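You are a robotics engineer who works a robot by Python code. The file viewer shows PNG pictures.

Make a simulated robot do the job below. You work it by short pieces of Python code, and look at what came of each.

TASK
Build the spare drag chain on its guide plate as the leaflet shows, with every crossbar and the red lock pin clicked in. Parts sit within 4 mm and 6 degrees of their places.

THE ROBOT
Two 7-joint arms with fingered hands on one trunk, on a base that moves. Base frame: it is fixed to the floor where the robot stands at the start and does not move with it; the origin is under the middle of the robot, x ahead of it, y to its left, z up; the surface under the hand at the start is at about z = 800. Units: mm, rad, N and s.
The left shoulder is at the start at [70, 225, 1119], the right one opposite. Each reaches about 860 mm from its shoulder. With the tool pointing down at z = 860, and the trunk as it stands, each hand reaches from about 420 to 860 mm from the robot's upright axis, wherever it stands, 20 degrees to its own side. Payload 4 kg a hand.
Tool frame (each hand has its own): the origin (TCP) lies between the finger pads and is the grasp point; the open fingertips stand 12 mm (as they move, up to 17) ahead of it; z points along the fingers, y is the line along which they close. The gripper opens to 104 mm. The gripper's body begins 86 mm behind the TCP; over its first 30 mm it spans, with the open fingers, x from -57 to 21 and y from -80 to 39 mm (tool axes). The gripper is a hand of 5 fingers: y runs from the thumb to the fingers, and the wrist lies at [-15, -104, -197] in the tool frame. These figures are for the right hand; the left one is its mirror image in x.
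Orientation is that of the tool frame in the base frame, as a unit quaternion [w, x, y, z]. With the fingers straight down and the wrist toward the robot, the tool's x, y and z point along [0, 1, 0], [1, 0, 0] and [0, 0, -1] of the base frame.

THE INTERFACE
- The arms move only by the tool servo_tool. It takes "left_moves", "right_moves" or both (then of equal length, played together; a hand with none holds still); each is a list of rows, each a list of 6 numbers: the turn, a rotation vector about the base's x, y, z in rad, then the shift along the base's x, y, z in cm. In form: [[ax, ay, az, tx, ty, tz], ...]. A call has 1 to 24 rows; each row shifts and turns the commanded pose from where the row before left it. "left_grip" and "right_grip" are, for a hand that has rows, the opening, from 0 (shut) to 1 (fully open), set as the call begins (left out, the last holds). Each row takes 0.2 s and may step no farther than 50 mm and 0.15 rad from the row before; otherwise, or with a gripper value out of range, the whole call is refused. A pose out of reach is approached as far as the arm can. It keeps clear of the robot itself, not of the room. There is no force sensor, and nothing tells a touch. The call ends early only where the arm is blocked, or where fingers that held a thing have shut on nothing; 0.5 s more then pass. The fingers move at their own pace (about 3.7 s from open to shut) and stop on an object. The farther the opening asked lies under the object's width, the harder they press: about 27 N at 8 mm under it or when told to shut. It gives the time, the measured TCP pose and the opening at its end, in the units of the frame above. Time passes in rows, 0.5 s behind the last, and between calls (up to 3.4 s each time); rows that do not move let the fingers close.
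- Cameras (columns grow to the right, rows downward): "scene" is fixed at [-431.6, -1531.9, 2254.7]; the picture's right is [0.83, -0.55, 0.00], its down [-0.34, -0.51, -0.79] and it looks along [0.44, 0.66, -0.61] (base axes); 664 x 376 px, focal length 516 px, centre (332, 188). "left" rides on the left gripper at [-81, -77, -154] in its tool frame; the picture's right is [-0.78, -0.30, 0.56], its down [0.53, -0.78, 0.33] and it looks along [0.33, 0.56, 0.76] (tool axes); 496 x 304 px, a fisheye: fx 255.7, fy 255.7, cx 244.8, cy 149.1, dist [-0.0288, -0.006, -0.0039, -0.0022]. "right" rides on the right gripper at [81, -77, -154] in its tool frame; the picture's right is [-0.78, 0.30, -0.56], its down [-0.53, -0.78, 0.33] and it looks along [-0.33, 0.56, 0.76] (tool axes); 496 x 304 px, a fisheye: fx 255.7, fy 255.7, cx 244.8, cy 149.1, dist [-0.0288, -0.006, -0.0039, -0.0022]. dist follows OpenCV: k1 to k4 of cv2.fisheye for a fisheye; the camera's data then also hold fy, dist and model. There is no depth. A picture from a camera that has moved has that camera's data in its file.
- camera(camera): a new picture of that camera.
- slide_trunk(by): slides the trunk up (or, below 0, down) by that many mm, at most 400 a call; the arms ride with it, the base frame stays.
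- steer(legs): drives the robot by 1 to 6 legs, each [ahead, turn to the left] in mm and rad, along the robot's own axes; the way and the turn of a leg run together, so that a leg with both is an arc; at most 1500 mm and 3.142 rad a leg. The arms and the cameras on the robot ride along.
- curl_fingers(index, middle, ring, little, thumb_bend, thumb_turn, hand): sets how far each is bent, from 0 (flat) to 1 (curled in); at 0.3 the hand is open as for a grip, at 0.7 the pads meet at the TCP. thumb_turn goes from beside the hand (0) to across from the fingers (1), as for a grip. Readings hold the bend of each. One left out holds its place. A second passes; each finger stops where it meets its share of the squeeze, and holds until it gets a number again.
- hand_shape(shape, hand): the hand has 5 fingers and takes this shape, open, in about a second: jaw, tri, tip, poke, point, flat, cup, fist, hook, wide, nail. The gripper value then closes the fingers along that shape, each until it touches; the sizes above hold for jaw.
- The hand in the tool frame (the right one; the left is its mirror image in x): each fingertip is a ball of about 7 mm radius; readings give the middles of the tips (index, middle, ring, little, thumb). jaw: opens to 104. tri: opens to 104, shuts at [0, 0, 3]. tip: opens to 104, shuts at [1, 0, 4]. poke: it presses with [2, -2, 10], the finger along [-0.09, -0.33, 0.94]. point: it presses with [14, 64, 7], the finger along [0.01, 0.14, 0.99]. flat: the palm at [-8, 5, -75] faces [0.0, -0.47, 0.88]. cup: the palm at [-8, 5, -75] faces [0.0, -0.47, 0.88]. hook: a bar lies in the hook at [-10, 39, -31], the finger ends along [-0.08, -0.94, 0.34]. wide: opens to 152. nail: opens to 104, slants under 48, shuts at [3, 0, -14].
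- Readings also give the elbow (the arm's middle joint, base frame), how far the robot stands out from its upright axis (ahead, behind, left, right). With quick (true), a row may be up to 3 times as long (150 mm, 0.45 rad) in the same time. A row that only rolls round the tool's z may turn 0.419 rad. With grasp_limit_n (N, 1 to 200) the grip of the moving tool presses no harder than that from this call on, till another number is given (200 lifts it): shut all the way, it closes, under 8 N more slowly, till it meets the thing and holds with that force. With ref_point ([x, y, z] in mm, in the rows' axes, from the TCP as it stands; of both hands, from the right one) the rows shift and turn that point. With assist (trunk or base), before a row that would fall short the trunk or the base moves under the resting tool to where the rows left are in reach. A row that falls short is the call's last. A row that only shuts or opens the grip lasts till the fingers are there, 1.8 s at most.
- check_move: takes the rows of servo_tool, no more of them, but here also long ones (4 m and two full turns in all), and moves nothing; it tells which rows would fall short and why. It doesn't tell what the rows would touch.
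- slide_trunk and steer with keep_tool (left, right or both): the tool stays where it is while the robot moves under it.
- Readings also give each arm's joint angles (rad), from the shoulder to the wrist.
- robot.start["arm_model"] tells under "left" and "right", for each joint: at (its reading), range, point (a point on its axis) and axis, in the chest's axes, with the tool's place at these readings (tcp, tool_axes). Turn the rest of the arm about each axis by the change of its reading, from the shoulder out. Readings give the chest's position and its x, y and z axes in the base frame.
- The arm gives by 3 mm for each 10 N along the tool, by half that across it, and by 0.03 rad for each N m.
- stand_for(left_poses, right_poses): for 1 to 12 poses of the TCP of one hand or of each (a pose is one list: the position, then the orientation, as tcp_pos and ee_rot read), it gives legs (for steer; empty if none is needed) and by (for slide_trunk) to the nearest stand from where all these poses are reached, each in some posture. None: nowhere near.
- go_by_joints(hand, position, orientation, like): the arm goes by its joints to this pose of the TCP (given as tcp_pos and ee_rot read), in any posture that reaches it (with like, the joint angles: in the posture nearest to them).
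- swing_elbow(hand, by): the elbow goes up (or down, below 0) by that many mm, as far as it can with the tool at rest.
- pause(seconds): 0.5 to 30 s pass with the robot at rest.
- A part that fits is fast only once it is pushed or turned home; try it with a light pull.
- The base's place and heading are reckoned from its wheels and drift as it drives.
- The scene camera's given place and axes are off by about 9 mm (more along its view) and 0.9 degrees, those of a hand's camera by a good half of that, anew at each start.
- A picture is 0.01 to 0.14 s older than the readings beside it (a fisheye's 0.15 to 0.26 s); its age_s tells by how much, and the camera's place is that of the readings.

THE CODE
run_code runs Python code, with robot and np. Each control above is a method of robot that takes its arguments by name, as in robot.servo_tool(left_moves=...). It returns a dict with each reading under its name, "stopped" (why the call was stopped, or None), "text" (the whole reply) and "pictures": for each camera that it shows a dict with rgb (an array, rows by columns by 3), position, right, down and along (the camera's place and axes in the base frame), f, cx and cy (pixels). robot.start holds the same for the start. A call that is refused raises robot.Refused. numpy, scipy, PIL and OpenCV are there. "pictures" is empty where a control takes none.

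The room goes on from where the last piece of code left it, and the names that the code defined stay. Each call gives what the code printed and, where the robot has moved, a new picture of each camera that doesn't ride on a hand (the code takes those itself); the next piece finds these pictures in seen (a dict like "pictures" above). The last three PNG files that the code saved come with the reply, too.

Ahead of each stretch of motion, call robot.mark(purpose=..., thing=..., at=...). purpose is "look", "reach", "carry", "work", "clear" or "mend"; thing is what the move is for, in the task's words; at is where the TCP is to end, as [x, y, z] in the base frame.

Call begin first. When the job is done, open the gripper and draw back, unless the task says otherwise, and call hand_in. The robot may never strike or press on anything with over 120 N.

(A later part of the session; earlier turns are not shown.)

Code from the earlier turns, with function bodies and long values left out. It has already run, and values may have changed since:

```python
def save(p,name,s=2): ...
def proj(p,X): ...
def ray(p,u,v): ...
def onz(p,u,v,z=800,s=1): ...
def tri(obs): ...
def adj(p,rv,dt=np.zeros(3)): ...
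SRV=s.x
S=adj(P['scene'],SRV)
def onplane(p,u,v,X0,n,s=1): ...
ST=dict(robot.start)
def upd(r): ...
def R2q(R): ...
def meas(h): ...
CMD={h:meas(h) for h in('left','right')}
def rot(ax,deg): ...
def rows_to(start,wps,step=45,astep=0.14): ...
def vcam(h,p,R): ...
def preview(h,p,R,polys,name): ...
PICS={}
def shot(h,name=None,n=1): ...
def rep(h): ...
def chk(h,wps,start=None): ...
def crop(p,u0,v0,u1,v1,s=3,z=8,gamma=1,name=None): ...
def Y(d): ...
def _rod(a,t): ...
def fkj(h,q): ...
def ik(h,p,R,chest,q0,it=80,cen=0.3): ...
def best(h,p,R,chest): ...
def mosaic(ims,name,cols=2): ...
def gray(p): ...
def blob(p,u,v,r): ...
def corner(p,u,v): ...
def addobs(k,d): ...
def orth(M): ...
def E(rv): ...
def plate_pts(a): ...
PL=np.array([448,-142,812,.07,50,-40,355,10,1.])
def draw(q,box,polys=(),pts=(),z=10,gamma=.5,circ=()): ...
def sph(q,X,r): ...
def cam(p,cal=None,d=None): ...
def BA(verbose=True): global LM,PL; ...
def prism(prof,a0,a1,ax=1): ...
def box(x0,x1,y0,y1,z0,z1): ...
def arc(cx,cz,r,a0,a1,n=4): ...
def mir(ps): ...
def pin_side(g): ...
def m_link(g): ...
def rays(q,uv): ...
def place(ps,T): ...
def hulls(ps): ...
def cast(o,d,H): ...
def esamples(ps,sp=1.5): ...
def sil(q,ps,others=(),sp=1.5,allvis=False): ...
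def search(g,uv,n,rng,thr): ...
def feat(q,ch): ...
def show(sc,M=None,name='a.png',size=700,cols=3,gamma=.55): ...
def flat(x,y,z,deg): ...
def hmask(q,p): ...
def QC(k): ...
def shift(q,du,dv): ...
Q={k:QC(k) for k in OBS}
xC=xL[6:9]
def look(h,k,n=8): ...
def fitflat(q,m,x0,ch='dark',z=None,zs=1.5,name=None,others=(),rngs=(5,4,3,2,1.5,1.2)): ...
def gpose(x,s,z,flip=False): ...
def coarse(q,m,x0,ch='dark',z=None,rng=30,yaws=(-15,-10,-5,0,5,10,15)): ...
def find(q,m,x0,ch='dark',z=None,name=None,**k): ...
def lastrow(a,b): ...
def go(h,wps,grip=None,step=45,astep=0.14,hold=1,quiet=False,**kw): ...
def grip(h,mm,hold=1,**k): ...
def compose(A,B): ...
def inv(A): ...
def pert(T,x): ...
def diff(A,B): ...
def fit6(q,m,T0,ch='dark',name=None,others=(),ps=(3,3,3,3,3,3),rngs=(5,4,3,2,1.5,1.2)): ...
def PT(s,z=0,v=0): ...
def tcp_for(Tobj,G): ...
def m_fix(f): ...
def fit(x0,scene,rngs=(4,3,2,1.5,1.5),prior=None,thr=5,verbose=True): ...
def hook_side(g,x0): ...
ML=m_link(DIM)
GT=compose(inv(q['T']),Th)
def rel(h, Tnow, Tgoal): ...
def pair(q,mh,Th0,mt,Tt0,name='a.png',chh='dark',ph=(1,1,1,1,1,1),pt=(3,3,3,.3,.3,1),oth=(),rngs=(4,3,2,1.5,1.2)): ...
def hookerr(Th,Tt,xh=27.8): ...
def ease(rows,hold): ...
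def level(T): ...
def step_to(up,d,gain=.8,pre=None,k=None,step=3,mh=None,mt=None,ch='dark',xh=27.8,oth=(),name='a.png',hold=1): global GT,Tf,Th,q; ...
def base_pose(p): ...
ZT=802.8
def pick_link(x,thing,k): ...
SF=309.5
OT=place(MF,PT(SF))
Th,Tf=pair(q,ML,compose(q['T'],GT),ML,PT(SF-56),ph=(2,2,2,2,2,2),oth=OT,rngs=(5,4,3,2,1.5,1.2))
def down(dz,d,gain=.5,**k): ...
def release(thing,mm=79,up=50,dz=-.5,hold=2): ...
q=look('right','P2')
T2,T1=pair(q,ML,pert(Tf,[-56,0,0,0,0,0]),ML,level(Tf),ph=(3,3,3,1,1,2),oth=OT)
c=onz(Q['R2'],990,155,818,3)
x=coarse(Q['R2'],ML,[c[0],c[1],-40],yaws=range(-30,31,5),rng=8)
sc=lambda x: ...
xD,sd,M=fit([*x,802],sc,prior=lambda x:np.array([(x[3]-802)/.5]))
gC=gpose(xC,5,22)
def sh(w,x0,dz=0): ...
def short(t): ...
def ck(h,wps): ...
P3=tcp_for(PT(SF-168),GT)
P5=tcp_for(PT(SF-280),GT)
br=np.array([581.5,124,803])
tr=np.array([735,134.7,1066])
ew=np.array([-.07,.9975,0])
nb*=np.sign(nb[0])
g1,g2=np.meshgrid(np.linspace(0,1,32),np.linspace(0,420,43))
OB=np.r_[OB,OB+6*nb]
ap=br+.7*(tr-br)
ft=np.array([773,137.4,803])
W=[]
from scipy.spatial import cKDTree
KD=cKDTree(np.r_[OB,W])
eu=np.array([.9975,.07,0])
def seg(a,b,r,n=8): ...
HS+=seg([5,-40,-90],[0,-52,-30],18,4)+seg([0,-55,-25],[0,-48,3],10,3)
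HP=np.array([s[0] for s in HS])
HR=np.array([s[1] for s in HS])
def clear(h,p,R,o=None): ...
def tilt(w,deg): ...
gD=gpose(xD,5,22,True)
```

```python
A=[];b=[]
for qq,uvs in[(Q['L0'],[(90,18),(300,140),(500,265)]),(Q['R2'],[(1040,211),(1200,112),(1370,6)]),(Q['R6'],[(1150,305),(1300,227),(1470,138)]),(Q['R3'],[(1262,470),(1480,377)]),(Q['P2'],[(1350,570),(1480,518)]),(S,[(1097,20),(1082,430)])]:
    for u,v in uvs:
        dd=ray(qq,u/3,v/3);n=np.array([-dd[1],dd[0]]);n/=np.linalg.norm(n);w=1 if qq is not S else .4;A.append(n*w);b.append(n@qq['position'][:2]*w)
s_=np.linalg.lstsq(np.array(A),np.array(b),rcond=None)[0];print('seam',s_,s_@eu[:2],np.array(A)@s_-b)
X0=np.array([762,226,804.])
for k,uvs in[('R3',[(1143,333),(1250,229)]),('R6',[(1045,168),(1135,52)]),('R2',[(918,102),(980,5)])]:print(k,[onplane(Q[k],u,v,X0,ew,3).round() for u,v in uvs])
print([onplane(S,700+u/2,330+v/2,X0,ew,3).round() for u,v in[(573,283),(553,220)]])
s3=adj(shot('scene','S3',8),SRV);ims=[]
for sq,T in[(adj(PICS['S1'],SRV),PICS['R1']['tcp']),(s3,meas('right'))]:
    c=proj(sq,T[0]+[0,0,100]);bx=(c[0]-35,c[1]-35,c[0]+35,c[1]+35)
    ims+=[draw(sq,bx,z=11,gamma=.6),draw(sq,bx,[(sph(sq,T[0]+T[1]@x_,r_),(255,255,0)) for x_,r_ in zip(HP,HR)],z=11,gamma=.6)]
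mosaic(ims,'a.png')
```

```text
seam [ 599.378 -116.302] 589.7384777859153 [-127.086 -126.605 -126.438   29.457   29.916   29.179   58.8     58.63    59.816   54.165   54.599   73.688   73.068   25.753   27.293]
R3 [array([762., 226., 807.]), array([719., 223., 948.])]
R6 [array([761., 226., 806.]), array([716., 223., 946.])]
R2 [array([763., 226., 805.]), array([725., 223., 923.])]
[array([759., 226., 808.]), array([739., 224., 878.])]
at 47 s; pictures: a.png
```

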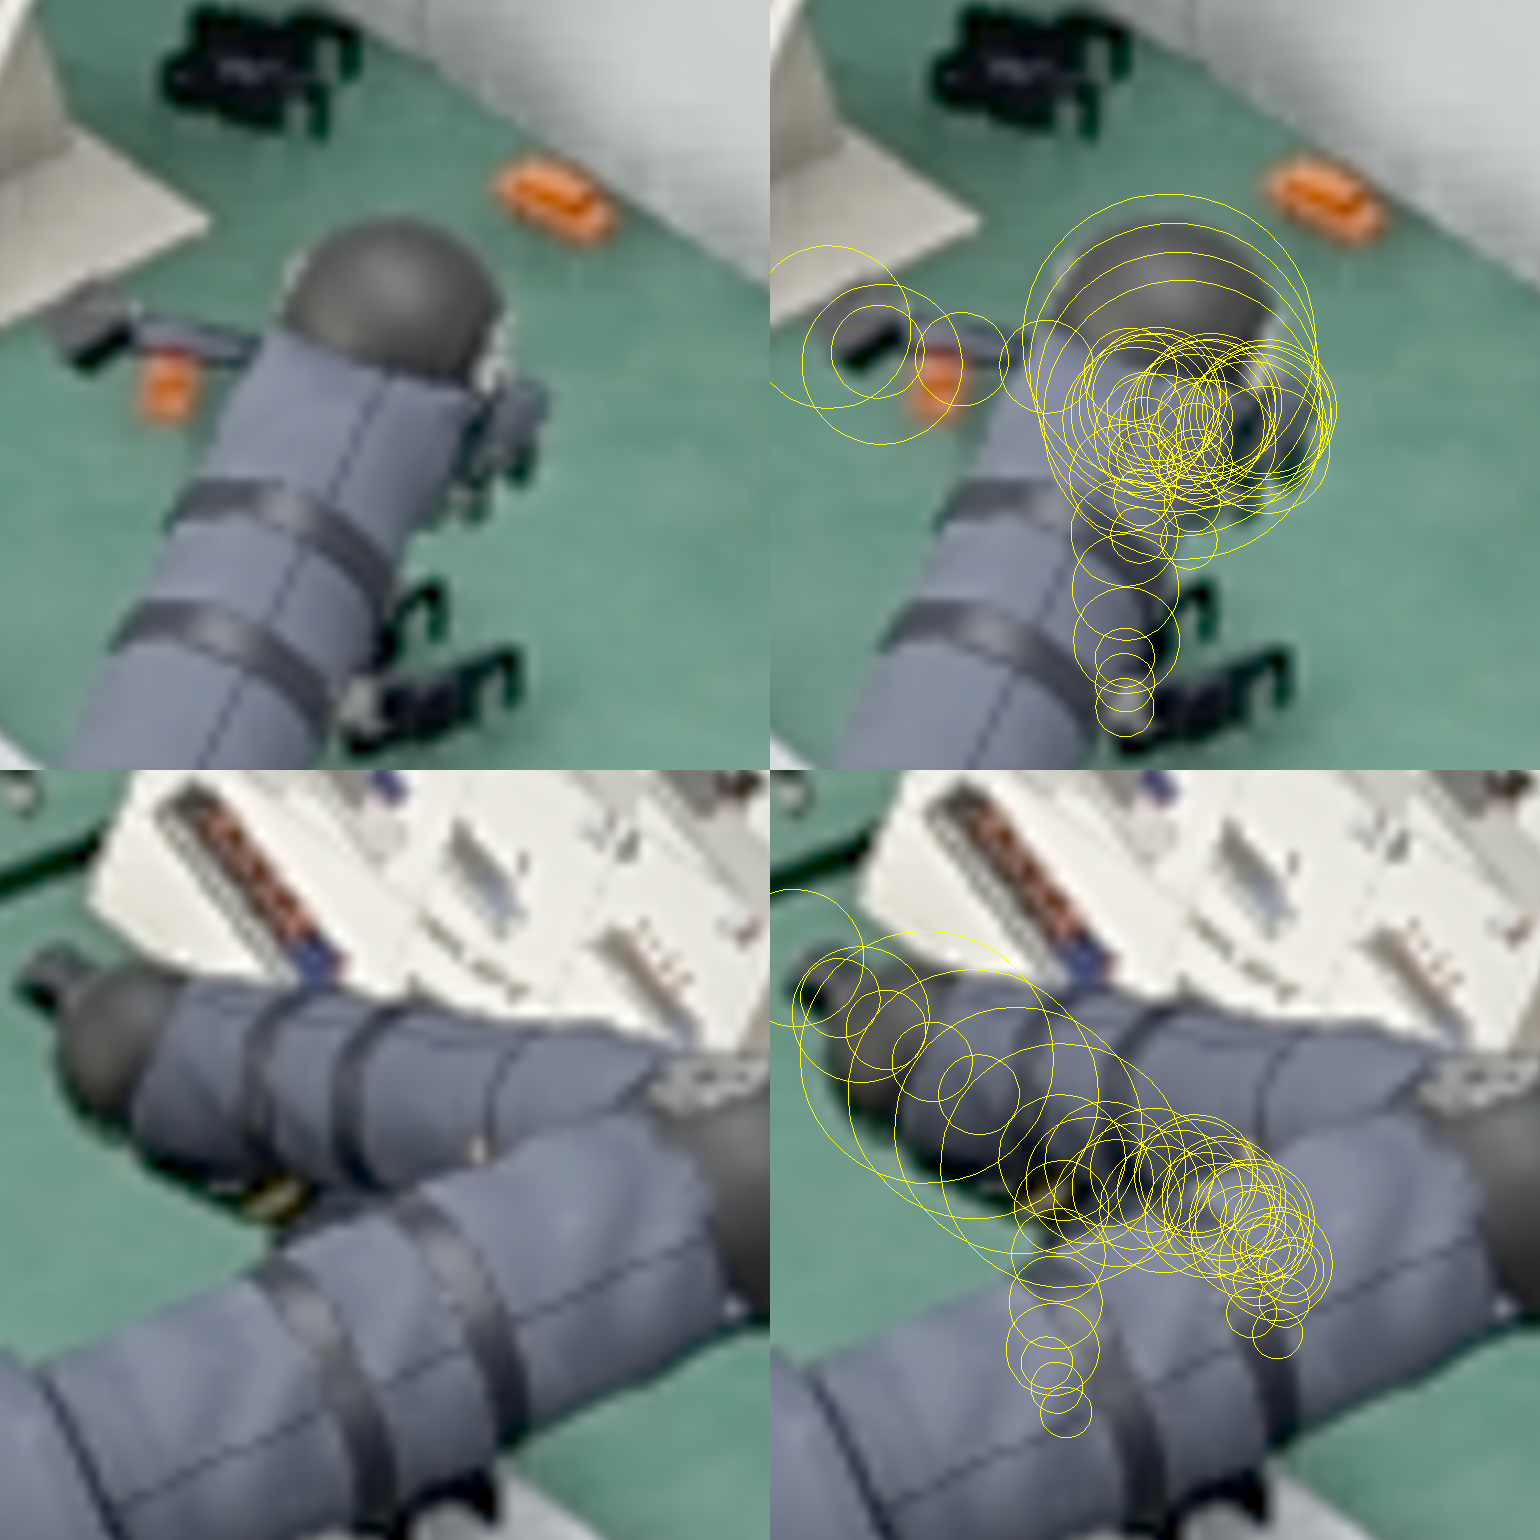

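```python
for nm,qq,uvs in[('L0',Q['L0'],[(90,18),(500,265)]),('R2',Q['R2'],[(1040,211),(1370,6)]),('R6',Q['R6'],[(1150,305),(1470,138)]),('R3',Q['R3'],[(1262,470),(1480,377)]),('P2',Q['P2'],[(1350,570),(1480,518)]),('S',S,[(1097,20),(1082,430)]),('S',S,[(1690,840),(1985,75)]),('R0',Q['R0b'],[(1215,413),(1480,288)]),('P1',Q['P1'],[(1355,592),(1480,543)])]:
    print(nm,[(onplane(qq,u,v,eu*937,eu,3).round(),onplane(qq,u,v,eu*987,eu,3)[1].round()) for u,v in uvs])
```

```text
L0 [(array([ 925.,  202., 1368.]), np.float64(228.0)), (array([ 925.,  197., 1013.]), np.float64(222.0))]
R2 [(array([926., 188., 812.]), np.float64(237.0)), (array([ 926.,  189., 1235.]), np.float64(238.0))]
R6 [(array([926., 189., 810.]), np.float64(245.0)), (array([ 926.,  185., 1205.]), np.float64(241.0))]
R3 [(array([926., 186., 856.]), np.float64(240.0)), (array([ 926.,  184., 1109.]), np.float64(238.0))]
P2 [(array([1001., -879.,  856.]), np.float64(-967.0)), (array([1001., -875., 1095.]), np.float64(-962.0))]
S [(array([ 926.,  194., 1529.]), np.float64(253.0)), (array([926., 187., 850.]), np.float64(246.0))]
S [(array([1006., -947.,  831.]), np.float64(-927.0)), (array([1005., -934., 1779.]), np.float64(-914.0))]
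R0 [(array([1002., -898.,  995.]), np.float64(-956.0)), (array([1002., -898., 1355.]), np.float64(-957.0))]
P1 [(array([1001., -885.,  851.]), np.float64(-978.0)), (array([1001., -876., 1090.]), np.float64(-968.0))]
at 47 s; pictures: none, as the robot has not moved
```

```python
HS=seg([-15,-104,-197],[-15,-50,-125],41,4)+seg([84,-82,-161],[84,-82,-161],20,1)+seg([81,-85,-165],[0,-75,-160],12,4)+HS[10:]
HP=np.array([s[0] for s in HS]);HR=np.array([s[1] for s in HS])
ap=br+.76*(tr-br)+8*nb;ft=np.array([769,137,803]);W=[]
for a in np.linspace(0,1,20):
    for w in np.linspace(88,335,26):W.append(ap+(ft-ap)*a+w*ew)
    for b in np.linspace(0,1,15):W.append((ap+(ft-ap)*a)*(1-b)+br*b+88*ew)
KD=cKDTree(np.r_[OB,W])
def clear(h,p,R,o=None):
    X=np.array(p)+(HP*([1,1,1] if h=='right' else [-1,1,1]))@R.T;r=HR
    out=[(KD.query(X)[0]-r).min(),(955-X@eu-r).min()]
    if o is not None:
        A=np.array([s[0] for s in seg(o[3],o[4],0,12)]);out.append((KD.query(A)[0]-46).min())
    return np.round(out)
def best2(h,w,B):
    l=compose(inv(B),w);outs=[ik(h,l[0],l[1],np.array([0,0,1120.]),q0,it=60) for q0 in([.5,.6,-1.,1.5,1.,-1.2,-.5],[0,.3,-1.1,1.8,-.6,-1.4,1.2])]
    o=max(outs,key=lambda o:o[2]-o[1]);return o[0],o[1],o[2],B[0]+B[1]@o[3],B[0]+B[1]@o[4]
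GD=compose(inv(tilt(gD,20)),flat(xD[0],xD[1],ZT,xD[2]))
POS=dict(C=gC,P3=P3,D=tilt(gD,20),P4=tcp_for(PT(SF-224),GD),blue=(np.array([575,-450,824.]),Y(-55)),P5=P5,pin=(np.array([443,-437,870.]),Y(45)),pinP=(np.array([445,-148,870.]),Y(45)),
 b1=(np.array([512,288,822.]),Y(96)),b2=(np.array([690,52,822.]),Y(135)),b2m=(np.array([690,52,822.]),Y(-45)),b3=(np.array([775,25,822.]),Y(145)),b3m=(np.array([775,25,822.]),Y(-35)),b4=(np.array([900,60,822.]),Y(15)),bp1=(np.array([427,105,858.]),Y(94)),bp4=(np.array([439,-63,858.]),Y(94)),bp4m=(np.array([439,-63,858.]),Y(-86)))
for st in[(280,0,170,0),(265,28,200,12),(255,45,200,20),(255,45,240,20),(240,55,220,26)]:
    B=flat(*st);print(st,{k:'%.0f/%.2f'%best2('right',w,B)[1:3] for k,w in POS.items()},clear('right',*POS['D'],best2('right',POS['D'],B)))
```

```text
(280, 0, 170, 0) {'C': '0/0.54', 'P3': '0/0.32', 'D': '0/0.18', 'P4': '0/0.48', 'blue': '0/0.37', 'P5': '0/0.12', 'pin': '0/0.48', 'pinP': '22/0.00', 'b1': '0/0.15', 'b2': '0/0.59', 'b2m': '0/0.17', 'b3': '0/0.38', 'b3m': '0/0.31', 'b4': '0/0.43', 'bp1': '0/0.37', 'bp4': '0/0.10', 'bp4m': '0/0.12'} [39. 16. 66.]
(265, 28, 200, 12) {'C': '0/0.66', 'P3': '0/0.33', 'D': '0/0.54', 'P4': '0/0.54', 'blue': '0/0.38', 'P5': '0/0.20', 'pin': '0/0.70', 'pinP': '0/0.08', 'b1': '0/0.41', 'b2': '0/0.88', 'b2m': '0/0.25', 'b3': '0/0.63', 'b3m': '0/0.36', 'b4': '0/0.73', 'bp1': '0/0.32', 'bp4': '0/0.14', 'bp4m': '0/0.13'} [39. 16. 68.]
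(255, 45, 200, 20) {'C': '0/0.57', 'P3': '0/0.28', 'D': '0/0.79', 'P4': '0/0.50', 'blue': '0/0.04', 'P5': '0/0.20', 'pin': '0/0.09', 'pinP': '0/0.11', 'b1': '0/0.59', 'b2': '0/0.94', 'b2m': '0/0.26', 'b3': '0/0.67', 'b3m': '0/0.36', 'b4': '0/0.94', 'bp1': '0/0.24', 'bp4': '0/0.13', 'bp4m': '0/0.13'} [39. 16. 70.]
(255, 45, 240, 20) {'C': '1/0.09', 'P3': '0/0.42', 'D': '0/0.72', 'P4': '0/0.60', 'blue': '0/0.37', 'P5': '0/0.34', 'pin': '0/0.08', 'pinP': '0/0.24', 'b1': '0/0.57', 'b2': '0/0.96', 'b2m': '0/0.32', 'b3': '0/0.82', 'b3m': '0/0.45', 'b4': '0/0.88', 'bp1': '0/0.37', 'bp4': '0/0.26', 'bp4m': '0/0.17'} [39. 16. 67.]
(240, 55, 220, 26) {'C': '6/0.17', 'P3': '0/0.32', 'D': '0/0.91', 'P4': '0/0.52', 'blue': '0/0.41', 'P5': '0/0.27', 'pin': '0/0.05', 'pinP': '0/0.21', 'b1': '0/0.71', 'b2': '0/0.99', 'b2m': '0/0.30', 'b3': '0/0.70', 'b3m': '0/0.41', 'b4': '0/1.04', 'bp1': '0/0.26', 'bp4': '0/0.20', 'bp4m': '0/0.29'} [39. 16. 69.]
at 47 s; pictures: none, as the robot has not moved
```

```python
robot.mark(purpose='reach',thing='third chain link',at=gC[0].tolist())
r=upd(robot.slide_trunk(by=225));print(r['stopped'],ST['chest position'])
for h in CMD:CMD[h]=(CMD[h][0]+[0,0,225],CMD[h][1]);rep(h)
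Bn=flat(250,25,0,11.5);wl=compose(inv(Bn),(gC[0]+[-10,40,165],gC[1]));print(wl[0])
t=robot.check_move(right_moves=rows_to(CMD['right'],[wl])[0])['text'];print(t)
if t.startswith('every'):
    go('right',[wl],hold=0)
    save(look('right','C0',2),'a.png',2)
```

```text
None [-0.6, 0.2, 1343.8]
left tcp [ 513.1  450.5 1205.3] err [-1.65   1.509 -2.752] rot err deg [-0.032  0.143  0.072] open 103.3 q [1.145, 1.709, -1.337, 2.264, 0.176, -0.876, 1.789] t 49.9
right tcp [ 432.    53.1 1112.6] err [-1.151  0.532  0.416] rot err deg [ 0.073  0.122 -0.136] open 80.0 q [1.731, 0.166, -1.826, 2.054, 0.976, -1.491, 1.916] t 49.9
[ 376.86  -512.087  989.8  ]
every row is in reach
right fingertips at the last pose, as now bent (base frame): [[364.0, -467.0, 986.0], [381.0, -465.0, 986.0], [402.0, -516.0, 1045.0], [413.0, -516.0, 1052.0], [381.0, -560.0, 987.0]]
right tcp [ 377.4 -511.6  989.9] err [0.54  0.487 0.1  ] rot err deg [0.109 0.12  0.168] open 80.2 q [1.592, 1.419, -2.122, 1.292, 2.379, -1.321, -2.084] t 53.4
at 53 s; pictures: scene, a.png
```

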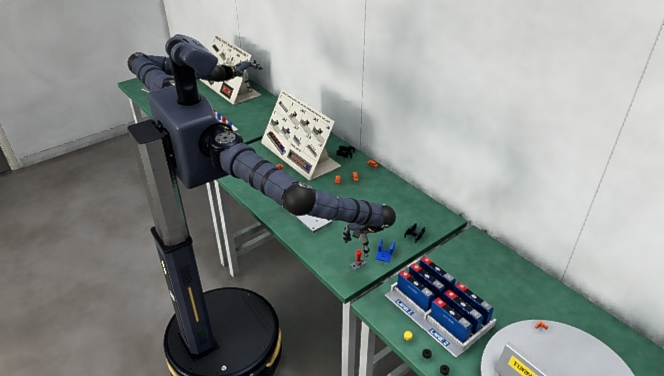

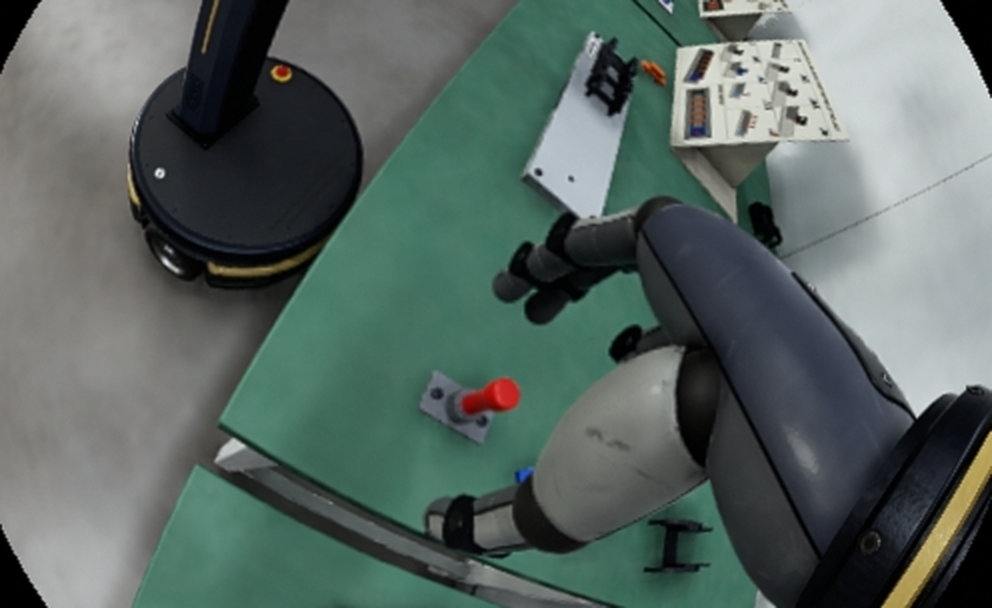

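```python
cf=[onplane(Q['C0'],u,v,np.array([0,y,0]),np.array([0,1,0]),2).round() for u,v,y in[(285,0,70),(252,98,70),(245,0,-70)]];print(cf)
def BT():x,y,a=ST['robot x, y, heading'];return flat(x,y,0,np.degrees(a))
def drive(legs,**k):
    b0=BT();r=upd(robot.steer(legs=legs,**k));print(r['stopped'],ST['robot x, y, heading'],ST['chest position']);D=compose(BT(),inv(b0))
    for h in CMD:CMD[h]=compose(D,CMD[h]);rep(h)
if max(c[0] for c in cf)<-30:
    drive([[252,0.2]])
    save(look('right','C1',4),'a.png',3);print(ST['right_elbow'])
```

```text
[array([-77.,  70., 553.]), array([-69.,  70., 275.]), array([-66., -70., 630.])]
None [254.3, 26.0, 0.197] [252.5, 24.5, 1343.7]
left tcp [ 667.2  567.1 1208.6] err [-6.966  0.031  0.548] rot err deg [ 0.035 -0.072  0.547] open 103.3 q [1.145, 1.709, -1.333, 2.262, 0.182, -0.878, 1.785] t 55.4
right tcp [ 722.9 -402.4  990.7] err [-0.275  0.213  0.9  ] rot err deg [ 0.13  -0.097  0.29 ] open 80.2 q [1.592, 1.421, -2.121, 1.292, 2.379, -1.321, -2.084] t 55.4
[495.8, -486.8, 1336.7]
at 55 s; pictures: scene, a.png
```

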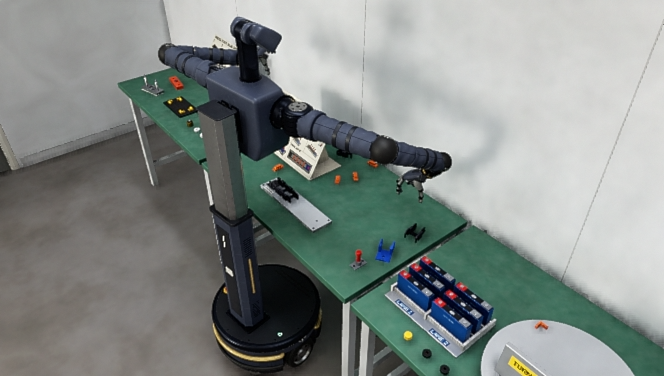

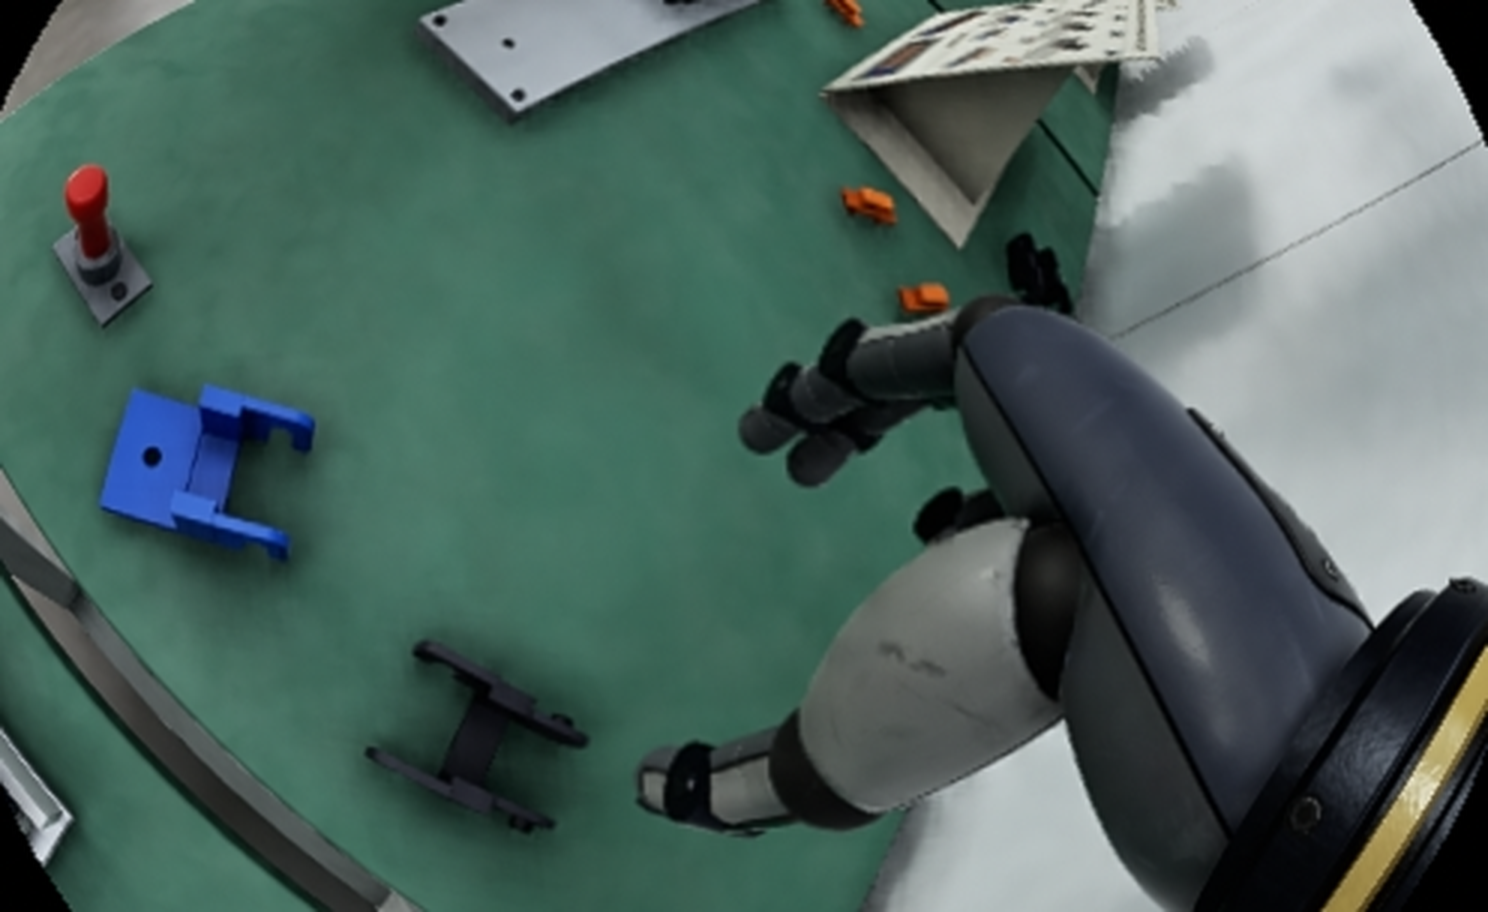

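```python
CMD['left']=meas('left')
q=Q['C1']
for n,uv in dict(H=(508,43),S1=(518,95),S2=(440,20),foot=(961,248),br=(822,95)).items():print(n,onz(q,*uv,LM[n][2],3)-LM[n])
xC=find(q,ML,xC);gC=gpose(xC,5,22)
t=robot.check_move(right_moves=rows_to(CMD['right'],[gC])[0])['text'];print(short(t))
go('right',[(gC[0]+[0,0,38],gC[1])],hold=2);print(ST['chest position'],ST['right_elbow'])
q=look('right','C2');xC=find(q,ML,xC,name='a.png')
```

```text
H [ 4.798 -2.642  0.   ]
S1 [ 4.918 -2.371  0.   ]
S2 [ 5.396 -1.672  0.   ]
foot [4.19  1.905 0.   ]
br [ 7.953 -5.062  0.   ]
n [286] rms px 0.12
flat [ 737.907 -442.063  196.66   803.252] [0.182 0.14  0.122 0.71 ]
every row is in reach
right tcp [ 734.1 -443.4  862.6] err [ 0.983  0.096 -0.2  ] rot err deg [0.227 0.033 0.135] open 80.2 q [0.956, 1.115, -1.768, 0.703, 2.548, -1.354, -2.445] t 56.8
[254.0, 25.8, 1344.1] [550.7, -437.0, 1249.1]
n [232] rms px 0.13
flat [ 740.788 -441.05   197.014  801.861] [0.073 0.167 0.08  0.289]
at 57 s; pictures: scene, a.png
```

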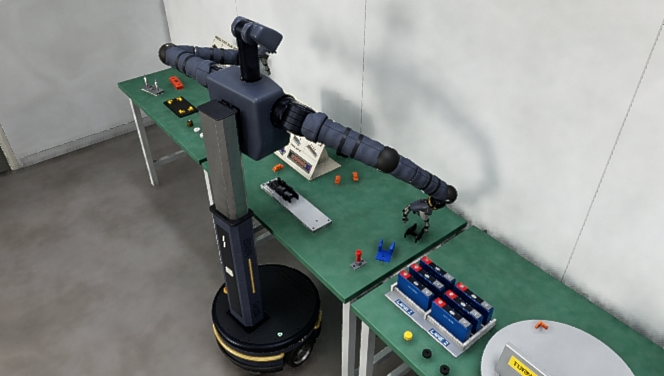

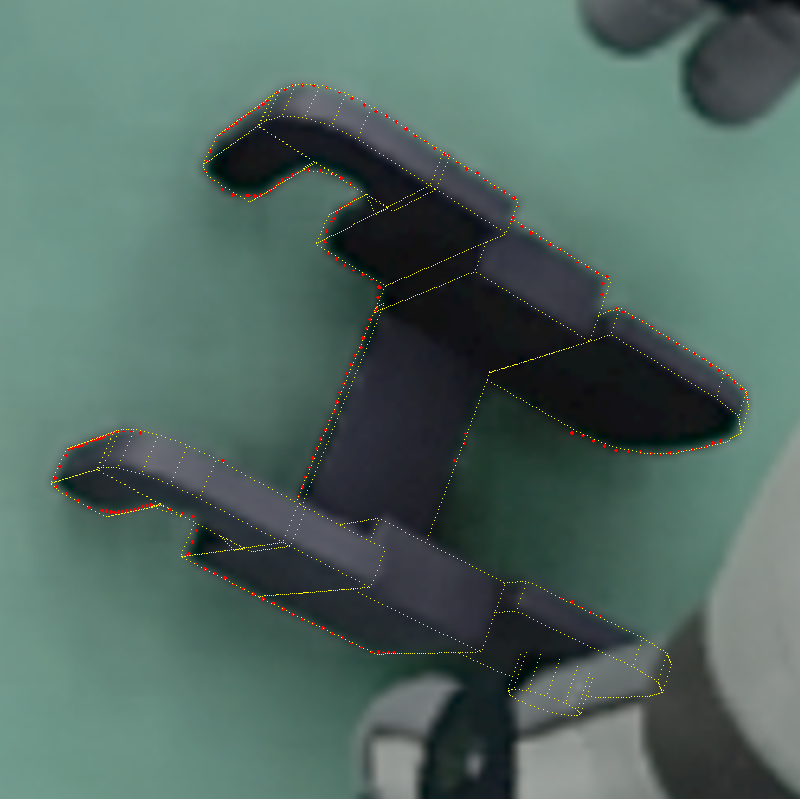

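```python
DR=np.array([4.7,-2,0]);PL[:3]+=DR;SF=308
pick_link(xC,'third chain link','C3')
w=tcp_for(PT(SF-168,42,-.6),GT)
path=[(CMD['right'][0]+[0,0,12],None,12),(CMD['right'][0]+[-15,20,60],Y(100)),(w[0]+[14,-22,12],rot('z',7)@w[1]),w+(14,)]
rows=rows_to(CMD['right'],path)[0];print(len(rows));print(robot.check_move(right_moves=rows)['text'])
```

```text
right tcp [ 737.8 -442.3  825.1] err [1.793 0.213 0.8  ] rot err deg [0.079 0.244 0.234] open 80.2 q [0.812, 0.941, -1.585, 0.401, 2.478, -1.445, -2.538] t 58.0
n [188] rms px 0.14
flat [ 740.074 -441.33   196.897  799.857] [0.069 0.228 0.11  0.319]
grip None 45.7 [[7.4, 31.0, 4.6], [-9.9, 31.2, 4.3], [-24.2, -6.9, -62.2], [-36.0, -6.8, -68.6], [1.0, -34.2, 3.2]] 59.7
18
right hand would fall short: row 18 (row 18: the arm would meet the robot's body; short by 6.0 mm and 0.017 rad; another posture of the arm reaches the last pose; with assist the robot looks for a place from which the rows are in reach)
right fingertips at the last pose, as now bent (base frame): [[474.0, 5.0, 876.0], [475.0, -12.0, 876.0], [438.0, -31.0, 941.0], [438.0, -42.0, 947.0], [410.0, -7.0, 876.0]]
at 60 s; pictures: scene
```

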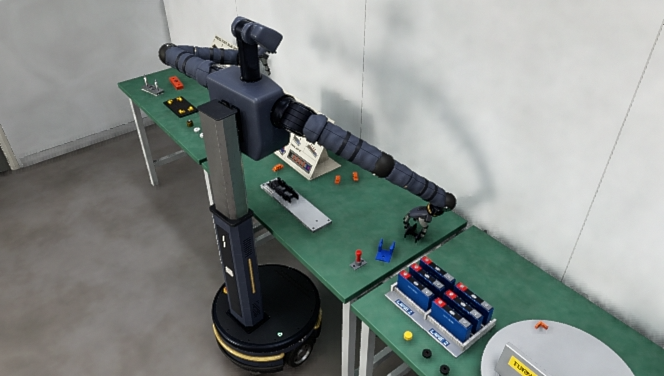

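```python
for dz in(255,275,300):
    B=flat(249.5,28,dz,11.3);print(dz,{k:'%.0f/%.2f'%best2('right',POS[k],B)[1:3] for k in('P3','D','P4','blue','P5','pin','pinP','b1','b4','bp4')},best2('right',POS['D'],B)[0])
for e in(30,50):
    print(e,short(robot.check_move(right_moves=rows_to(CMD['right'],[sh(p_,0,e) for p_ in path[1:]]+[sh(w,0,e+42)])[0])['text']))
```

```text
255 {'P3': '0/0.50', 'D': '0/0.23', 'P4': '0/0.55', 'blue': '0/0.54', 'P5': '0/0.38', 'pin': '0/0.85', 'pinP': '0/0.27', 'b1': '0/0.37', 'b4': '0/0.59', 'bp4': '0/0.35'} [ 0.849 -0.148 -0.893  0.264  1.346 -0.507 -0.477]
275 {'P3': '0/0.57', 'D': '21/0.27', 'P4': '0/0.55', 'blue': '0/0.63', 'P5': '0/0.46', 'pin': '0/0.91', 'pinP': '0/0.34', 'b1': '0/0.35', 'b4': '0/0.55', 'bp4': '0/0.42'} [ 0.813 -0.123 -1.064  0.308  1.485 -0.455 -0.458]
300 {'P3': '0/0.67', 'D': '41/0.29', 'P4': '0/0.56', 'blue': '0/0.61', 'P5': '0/0.56', 'pin': '0/0.94', 'pinP': '0/0.43', 'b1': '0/0.32', 'b4': '0/0.46', 'bp4': '0/0.51'} [ 0.775 -0.112 -1.141  0.322  1.578 -0.402 -0.49 ]
30 every row is in reach
50 every row is in reach
at 60 s; pictures: scene
```

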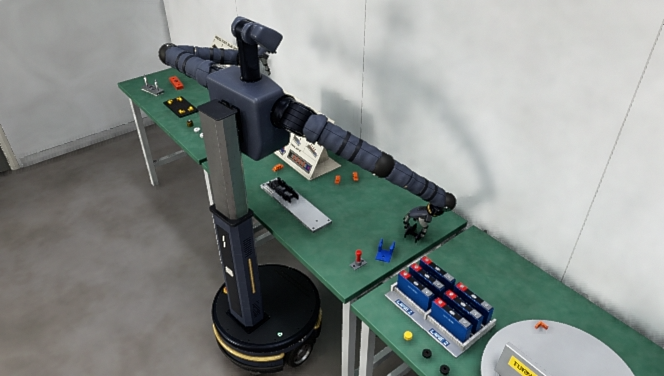

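```python
def trunk(by):
    r=upd(robot.slide_trunk(by=by));print(r['stopped'],ST['chest position'])
    for h in CMD:CMD[h]=(CMD[h][0]+[0,0,by],CMD[h][1])
def safe(h,wps,**k):
    rows=rows_to(CMD[h],wps)[0]
    if len(rows)>24:rows=rows_to(CMD[h],[w_[:2] for w_ in wps],100,.3)[0]
    t=robot.check_move(**{h+'_moves':rows})['text']
    if not t.startswith('every'):print(t);raise RuntimeError('reach')
    return go(h,wps,**k)
robot.mark(purpose='carry',thing='third chain link',at=(w[0]-[0,0,42]).tolist())
trunk(30)
safe('right',path[1:],hold=2);print(ST['right_elbow'])
q=look('right','C4');OT=place(ML,PT(SF-56));save(q,'b.png',3)
Th,Tf=pair(q,ML,compose(q['T'],GT),ML,PT(SF-112),ph=(2,2,2,2,2,2),oth=OT,rngs=(6,5,4,3,2,1.5,1.2));d=hookerr(Th,Tf)
```

```text
None [255.5, 25.0, 1372.9]
right tcp [443.9  -5.1 878. ] err [ 2.34   0.641 -0.506] rot err deg [ 0.071 -0.121  0.298] open 47.7 q [0.171, 0.531, -1.744, 2.157, 2.58, 1.773, -1.37] t 65.4
[441.1, -321.2, 1083.4]
n [194, 230] rms px 0.17
held [ 0.324 -0.296 -1.064 -0.164 -0.857 -0.791] [0.095 0.127 0.207 0.128 0.19  0.082]
targ [ 2.114  0.094  0.225  0.249 -0.063 -0.512] [0.065 0.087 0.203 0.173 0.208 0.102]
hook vs pin (along, side, up, roll, pitch, yaw) [-1.833 -1.915 41.074 -0.447 -0.815 -0.187]
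at 65 s; pictures: scene, b.png, a.png
```

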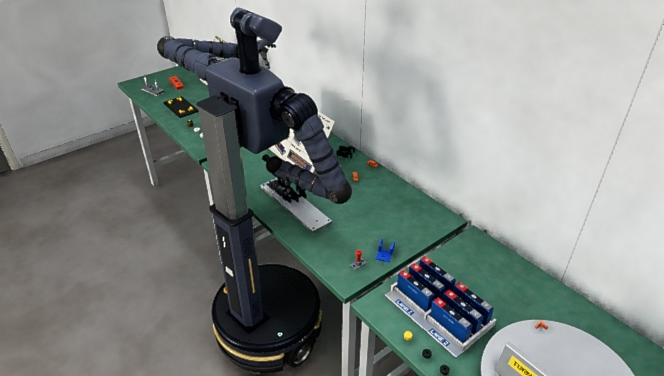

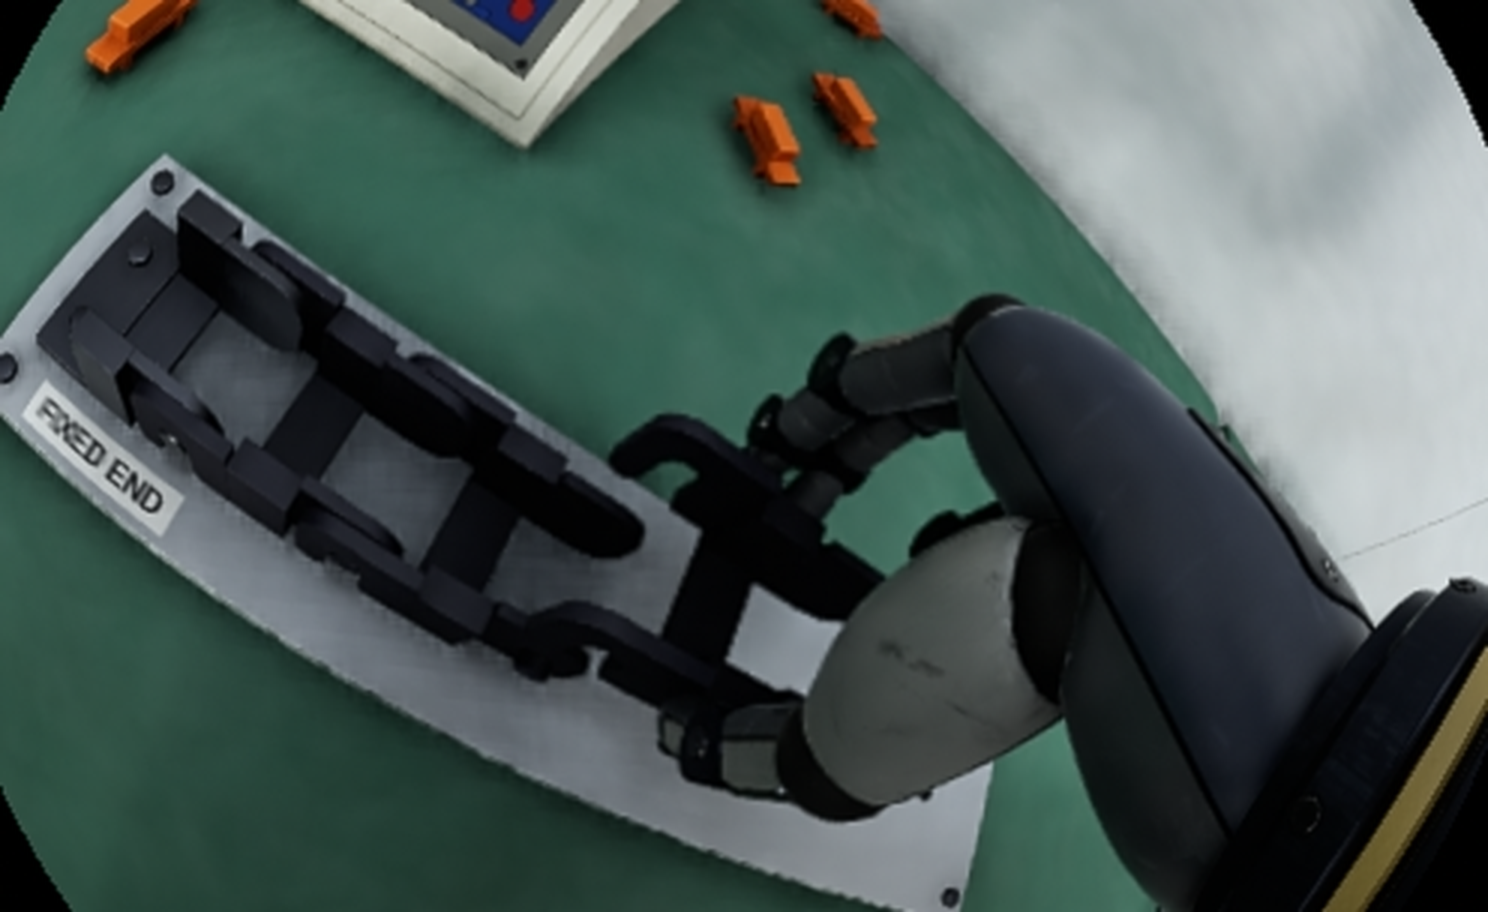

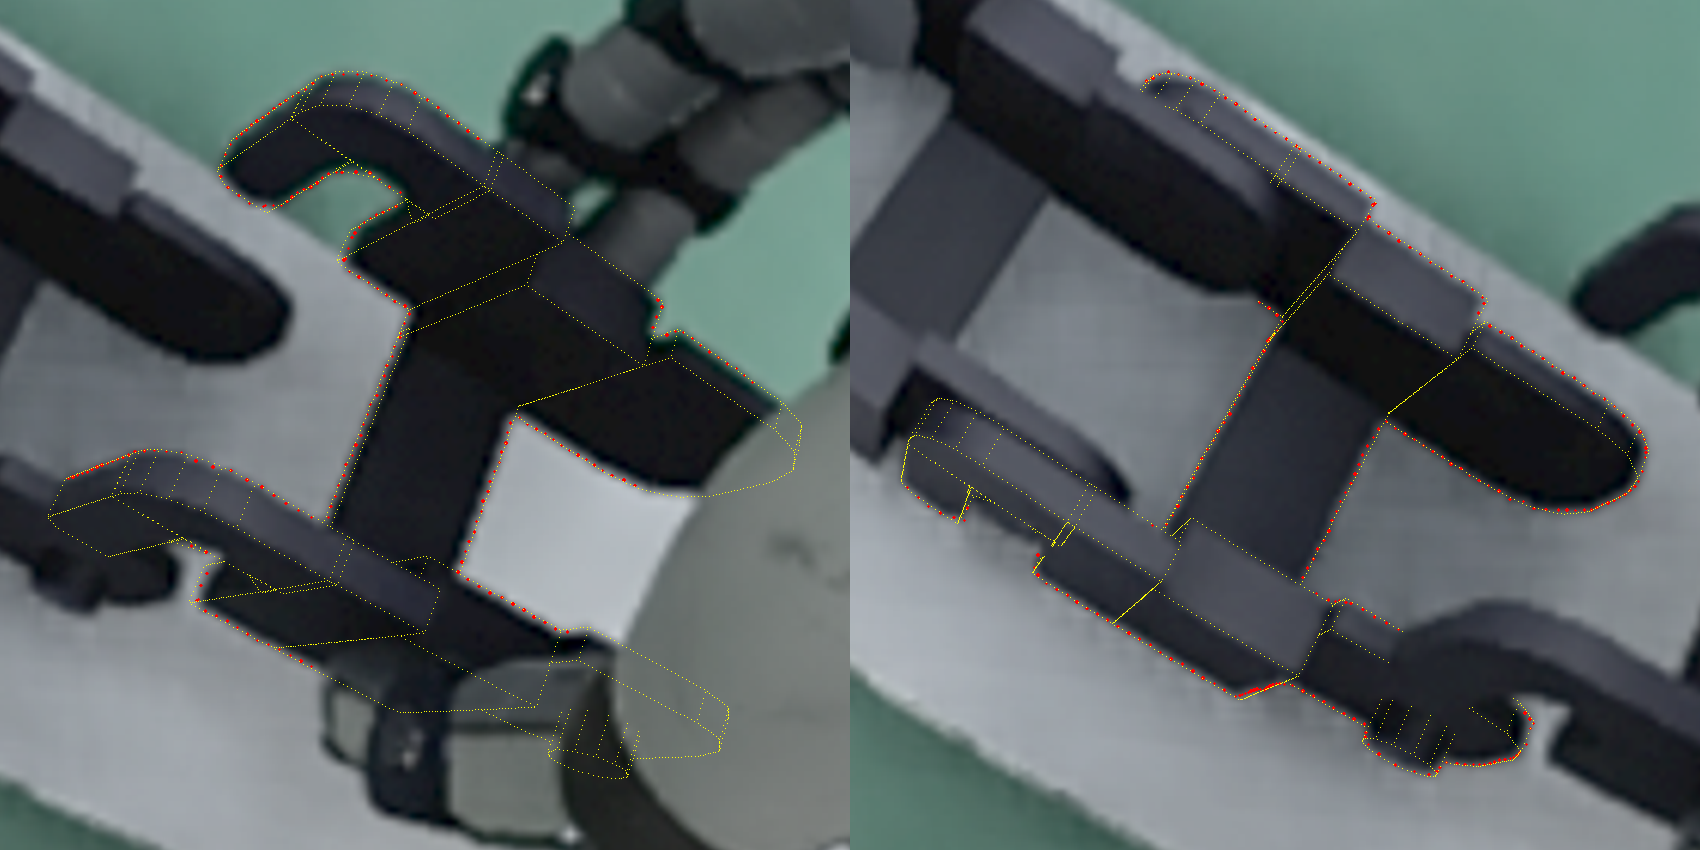

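```python
def insert(d,**k):
    d=step_to(36.5,d,gain=.9,hold=2,**k)
    for i in range(2):
        if abs(d[1])>.6 or abs(d[0])>1.3: d=step_to(35.5-.5*i,d,gain=.7,hold=2,**k)
    d=step_to(28.5,d,gain=.7,pre=34.7,step=2.5,hold=2,**k)
    if d[2]>31.8 or abs(d[4])>1.2 or abs(d[3])>1.2:raise RuntimeError('hung at cheeks')
    d=down(13,d,gain=.6,step=5,hold=2,**k)
    if d[2]>18.8 or abs(d[4])>1.5:raise RuntimeError('hung at pins')
    return step_to(0,d,gain=.3,step=4,hold=2,**k)
print(ck('right',[(CMD['right'][0]-[0,0,42],None)]))
d=insert(d,oth=OT)
```

```text
every row is in reach
right tcp [442.   -4.3 874.2] err [ 2.072 -0.414 -0.018] rot err deg [ 0.416 -0.248 -0.038] open 47.7 q [0.115, 0.525, -1.686, 2.142, 2.555, 1.747, -1.415] t 66.4
n [185, 223] rms px 0.17
held [ 0.442  0.11   0.014 -0.133  0.093 -0.935] [0.092 0.124 0.199 0.127 0.19  0.093]
targ [-0.603  0.033  0.282  0.334  0.137  0.092] [0.065 0.091 0.204 0.184 0.226 0.114]
[[7.4, 31.0, 4.6], [-8.2, 30.8, 3.9]] [1.2, -34.4, 3.7]
hook vs pin (along, side, up, roll, pitch, yaw) [ 0.567 -0.462 36.214 -0.304 -0.289 -1.147]
right tcp [441.8  -4.1 867. ] err [1.793 0.08  0.419] rot err deg [ 0.205 -0.048  0.294] open 47.7 q [0.01, 0.534, -1.574, 2.121, 2.506, 1.665, -1.499] t 67.6
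n [167, 203] rms px 0.16
held [-0.103  0.076  0.134  0.075  0.05   0.266] [0.092 0.128 0.201 0.15  0.225 0.125]
targ [ 0.41   0.259 -0.527  0.259  0.067  0.08 ] [0.068 0.097 0.226 0.189 0.223 0.114]
[[7.4, 31.0, 4.6], [-8.2, 30.8, 3.9]] [1.2, -34.4, 3.7]
hook vs pin (along, side, up, roll, pitch, yaw) [-0.21  -0.077 29.23   0.12   0.094 -0.059]
right tcp [442.8  -3.4 853.8] err [2.918 0.698 0.238] rot err deg [0.144 0.02  0.259] open 47.7 q [0.009, 0.532, -1.573, 2.077, 2.506, 1.63, -1.475] t 68.7
n [135, 180] rms px 0.15
held [ 0.008  0.036  0.006  0.134 -0.013  0.01 ] [0.104 0.124 0.201 0.175 0.323 0.2  ]
targ [ 0.516 -0.088  0.17   0.407  0.104 -0.102] [0.067 0.107 0.224 0.183 0.225 0.134]
[[7.4, 31.0, 4.6], [-8.2, 30.8, 3.9]] [1.2, -34.4, 3.7]
hook vs pin (along, side, up, roll, pitch, yaw) [-0.499 -0.14  16.014  0.056  0.004  0.077]
right tcp [441.5  -3.1 837.8] err [1.797 0.891 0.251] rot err deg [ 0.148 -0.125  0.284] open 47.7 q [0.003, 0.524, -1.571, 2.021, 2.503, 1.592, -1.449] t 70.2
n [114, 171] rms px 0.15
held [-0.216 -0.272  0.059  0.244 -0.045  1.694] [0.146 0.152 0.241 0.242 0.352 0.189]
targ [-0.727  0.494 -0.257  0.448 -0.005  0.827] [0.061 0.104 0.195 0.167 0.223 0.144]
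[[8.4, 31.1, 4.1], [-8.3, 31.0, 3.7]] [0.9, -33.8, 2.2]
hook vs pin (along, side, up, roll, pitch, yaw) [0.206 0.567 0.396 0.201 0.065 0.928]
at 70 s; pictures: scene, a.png
```

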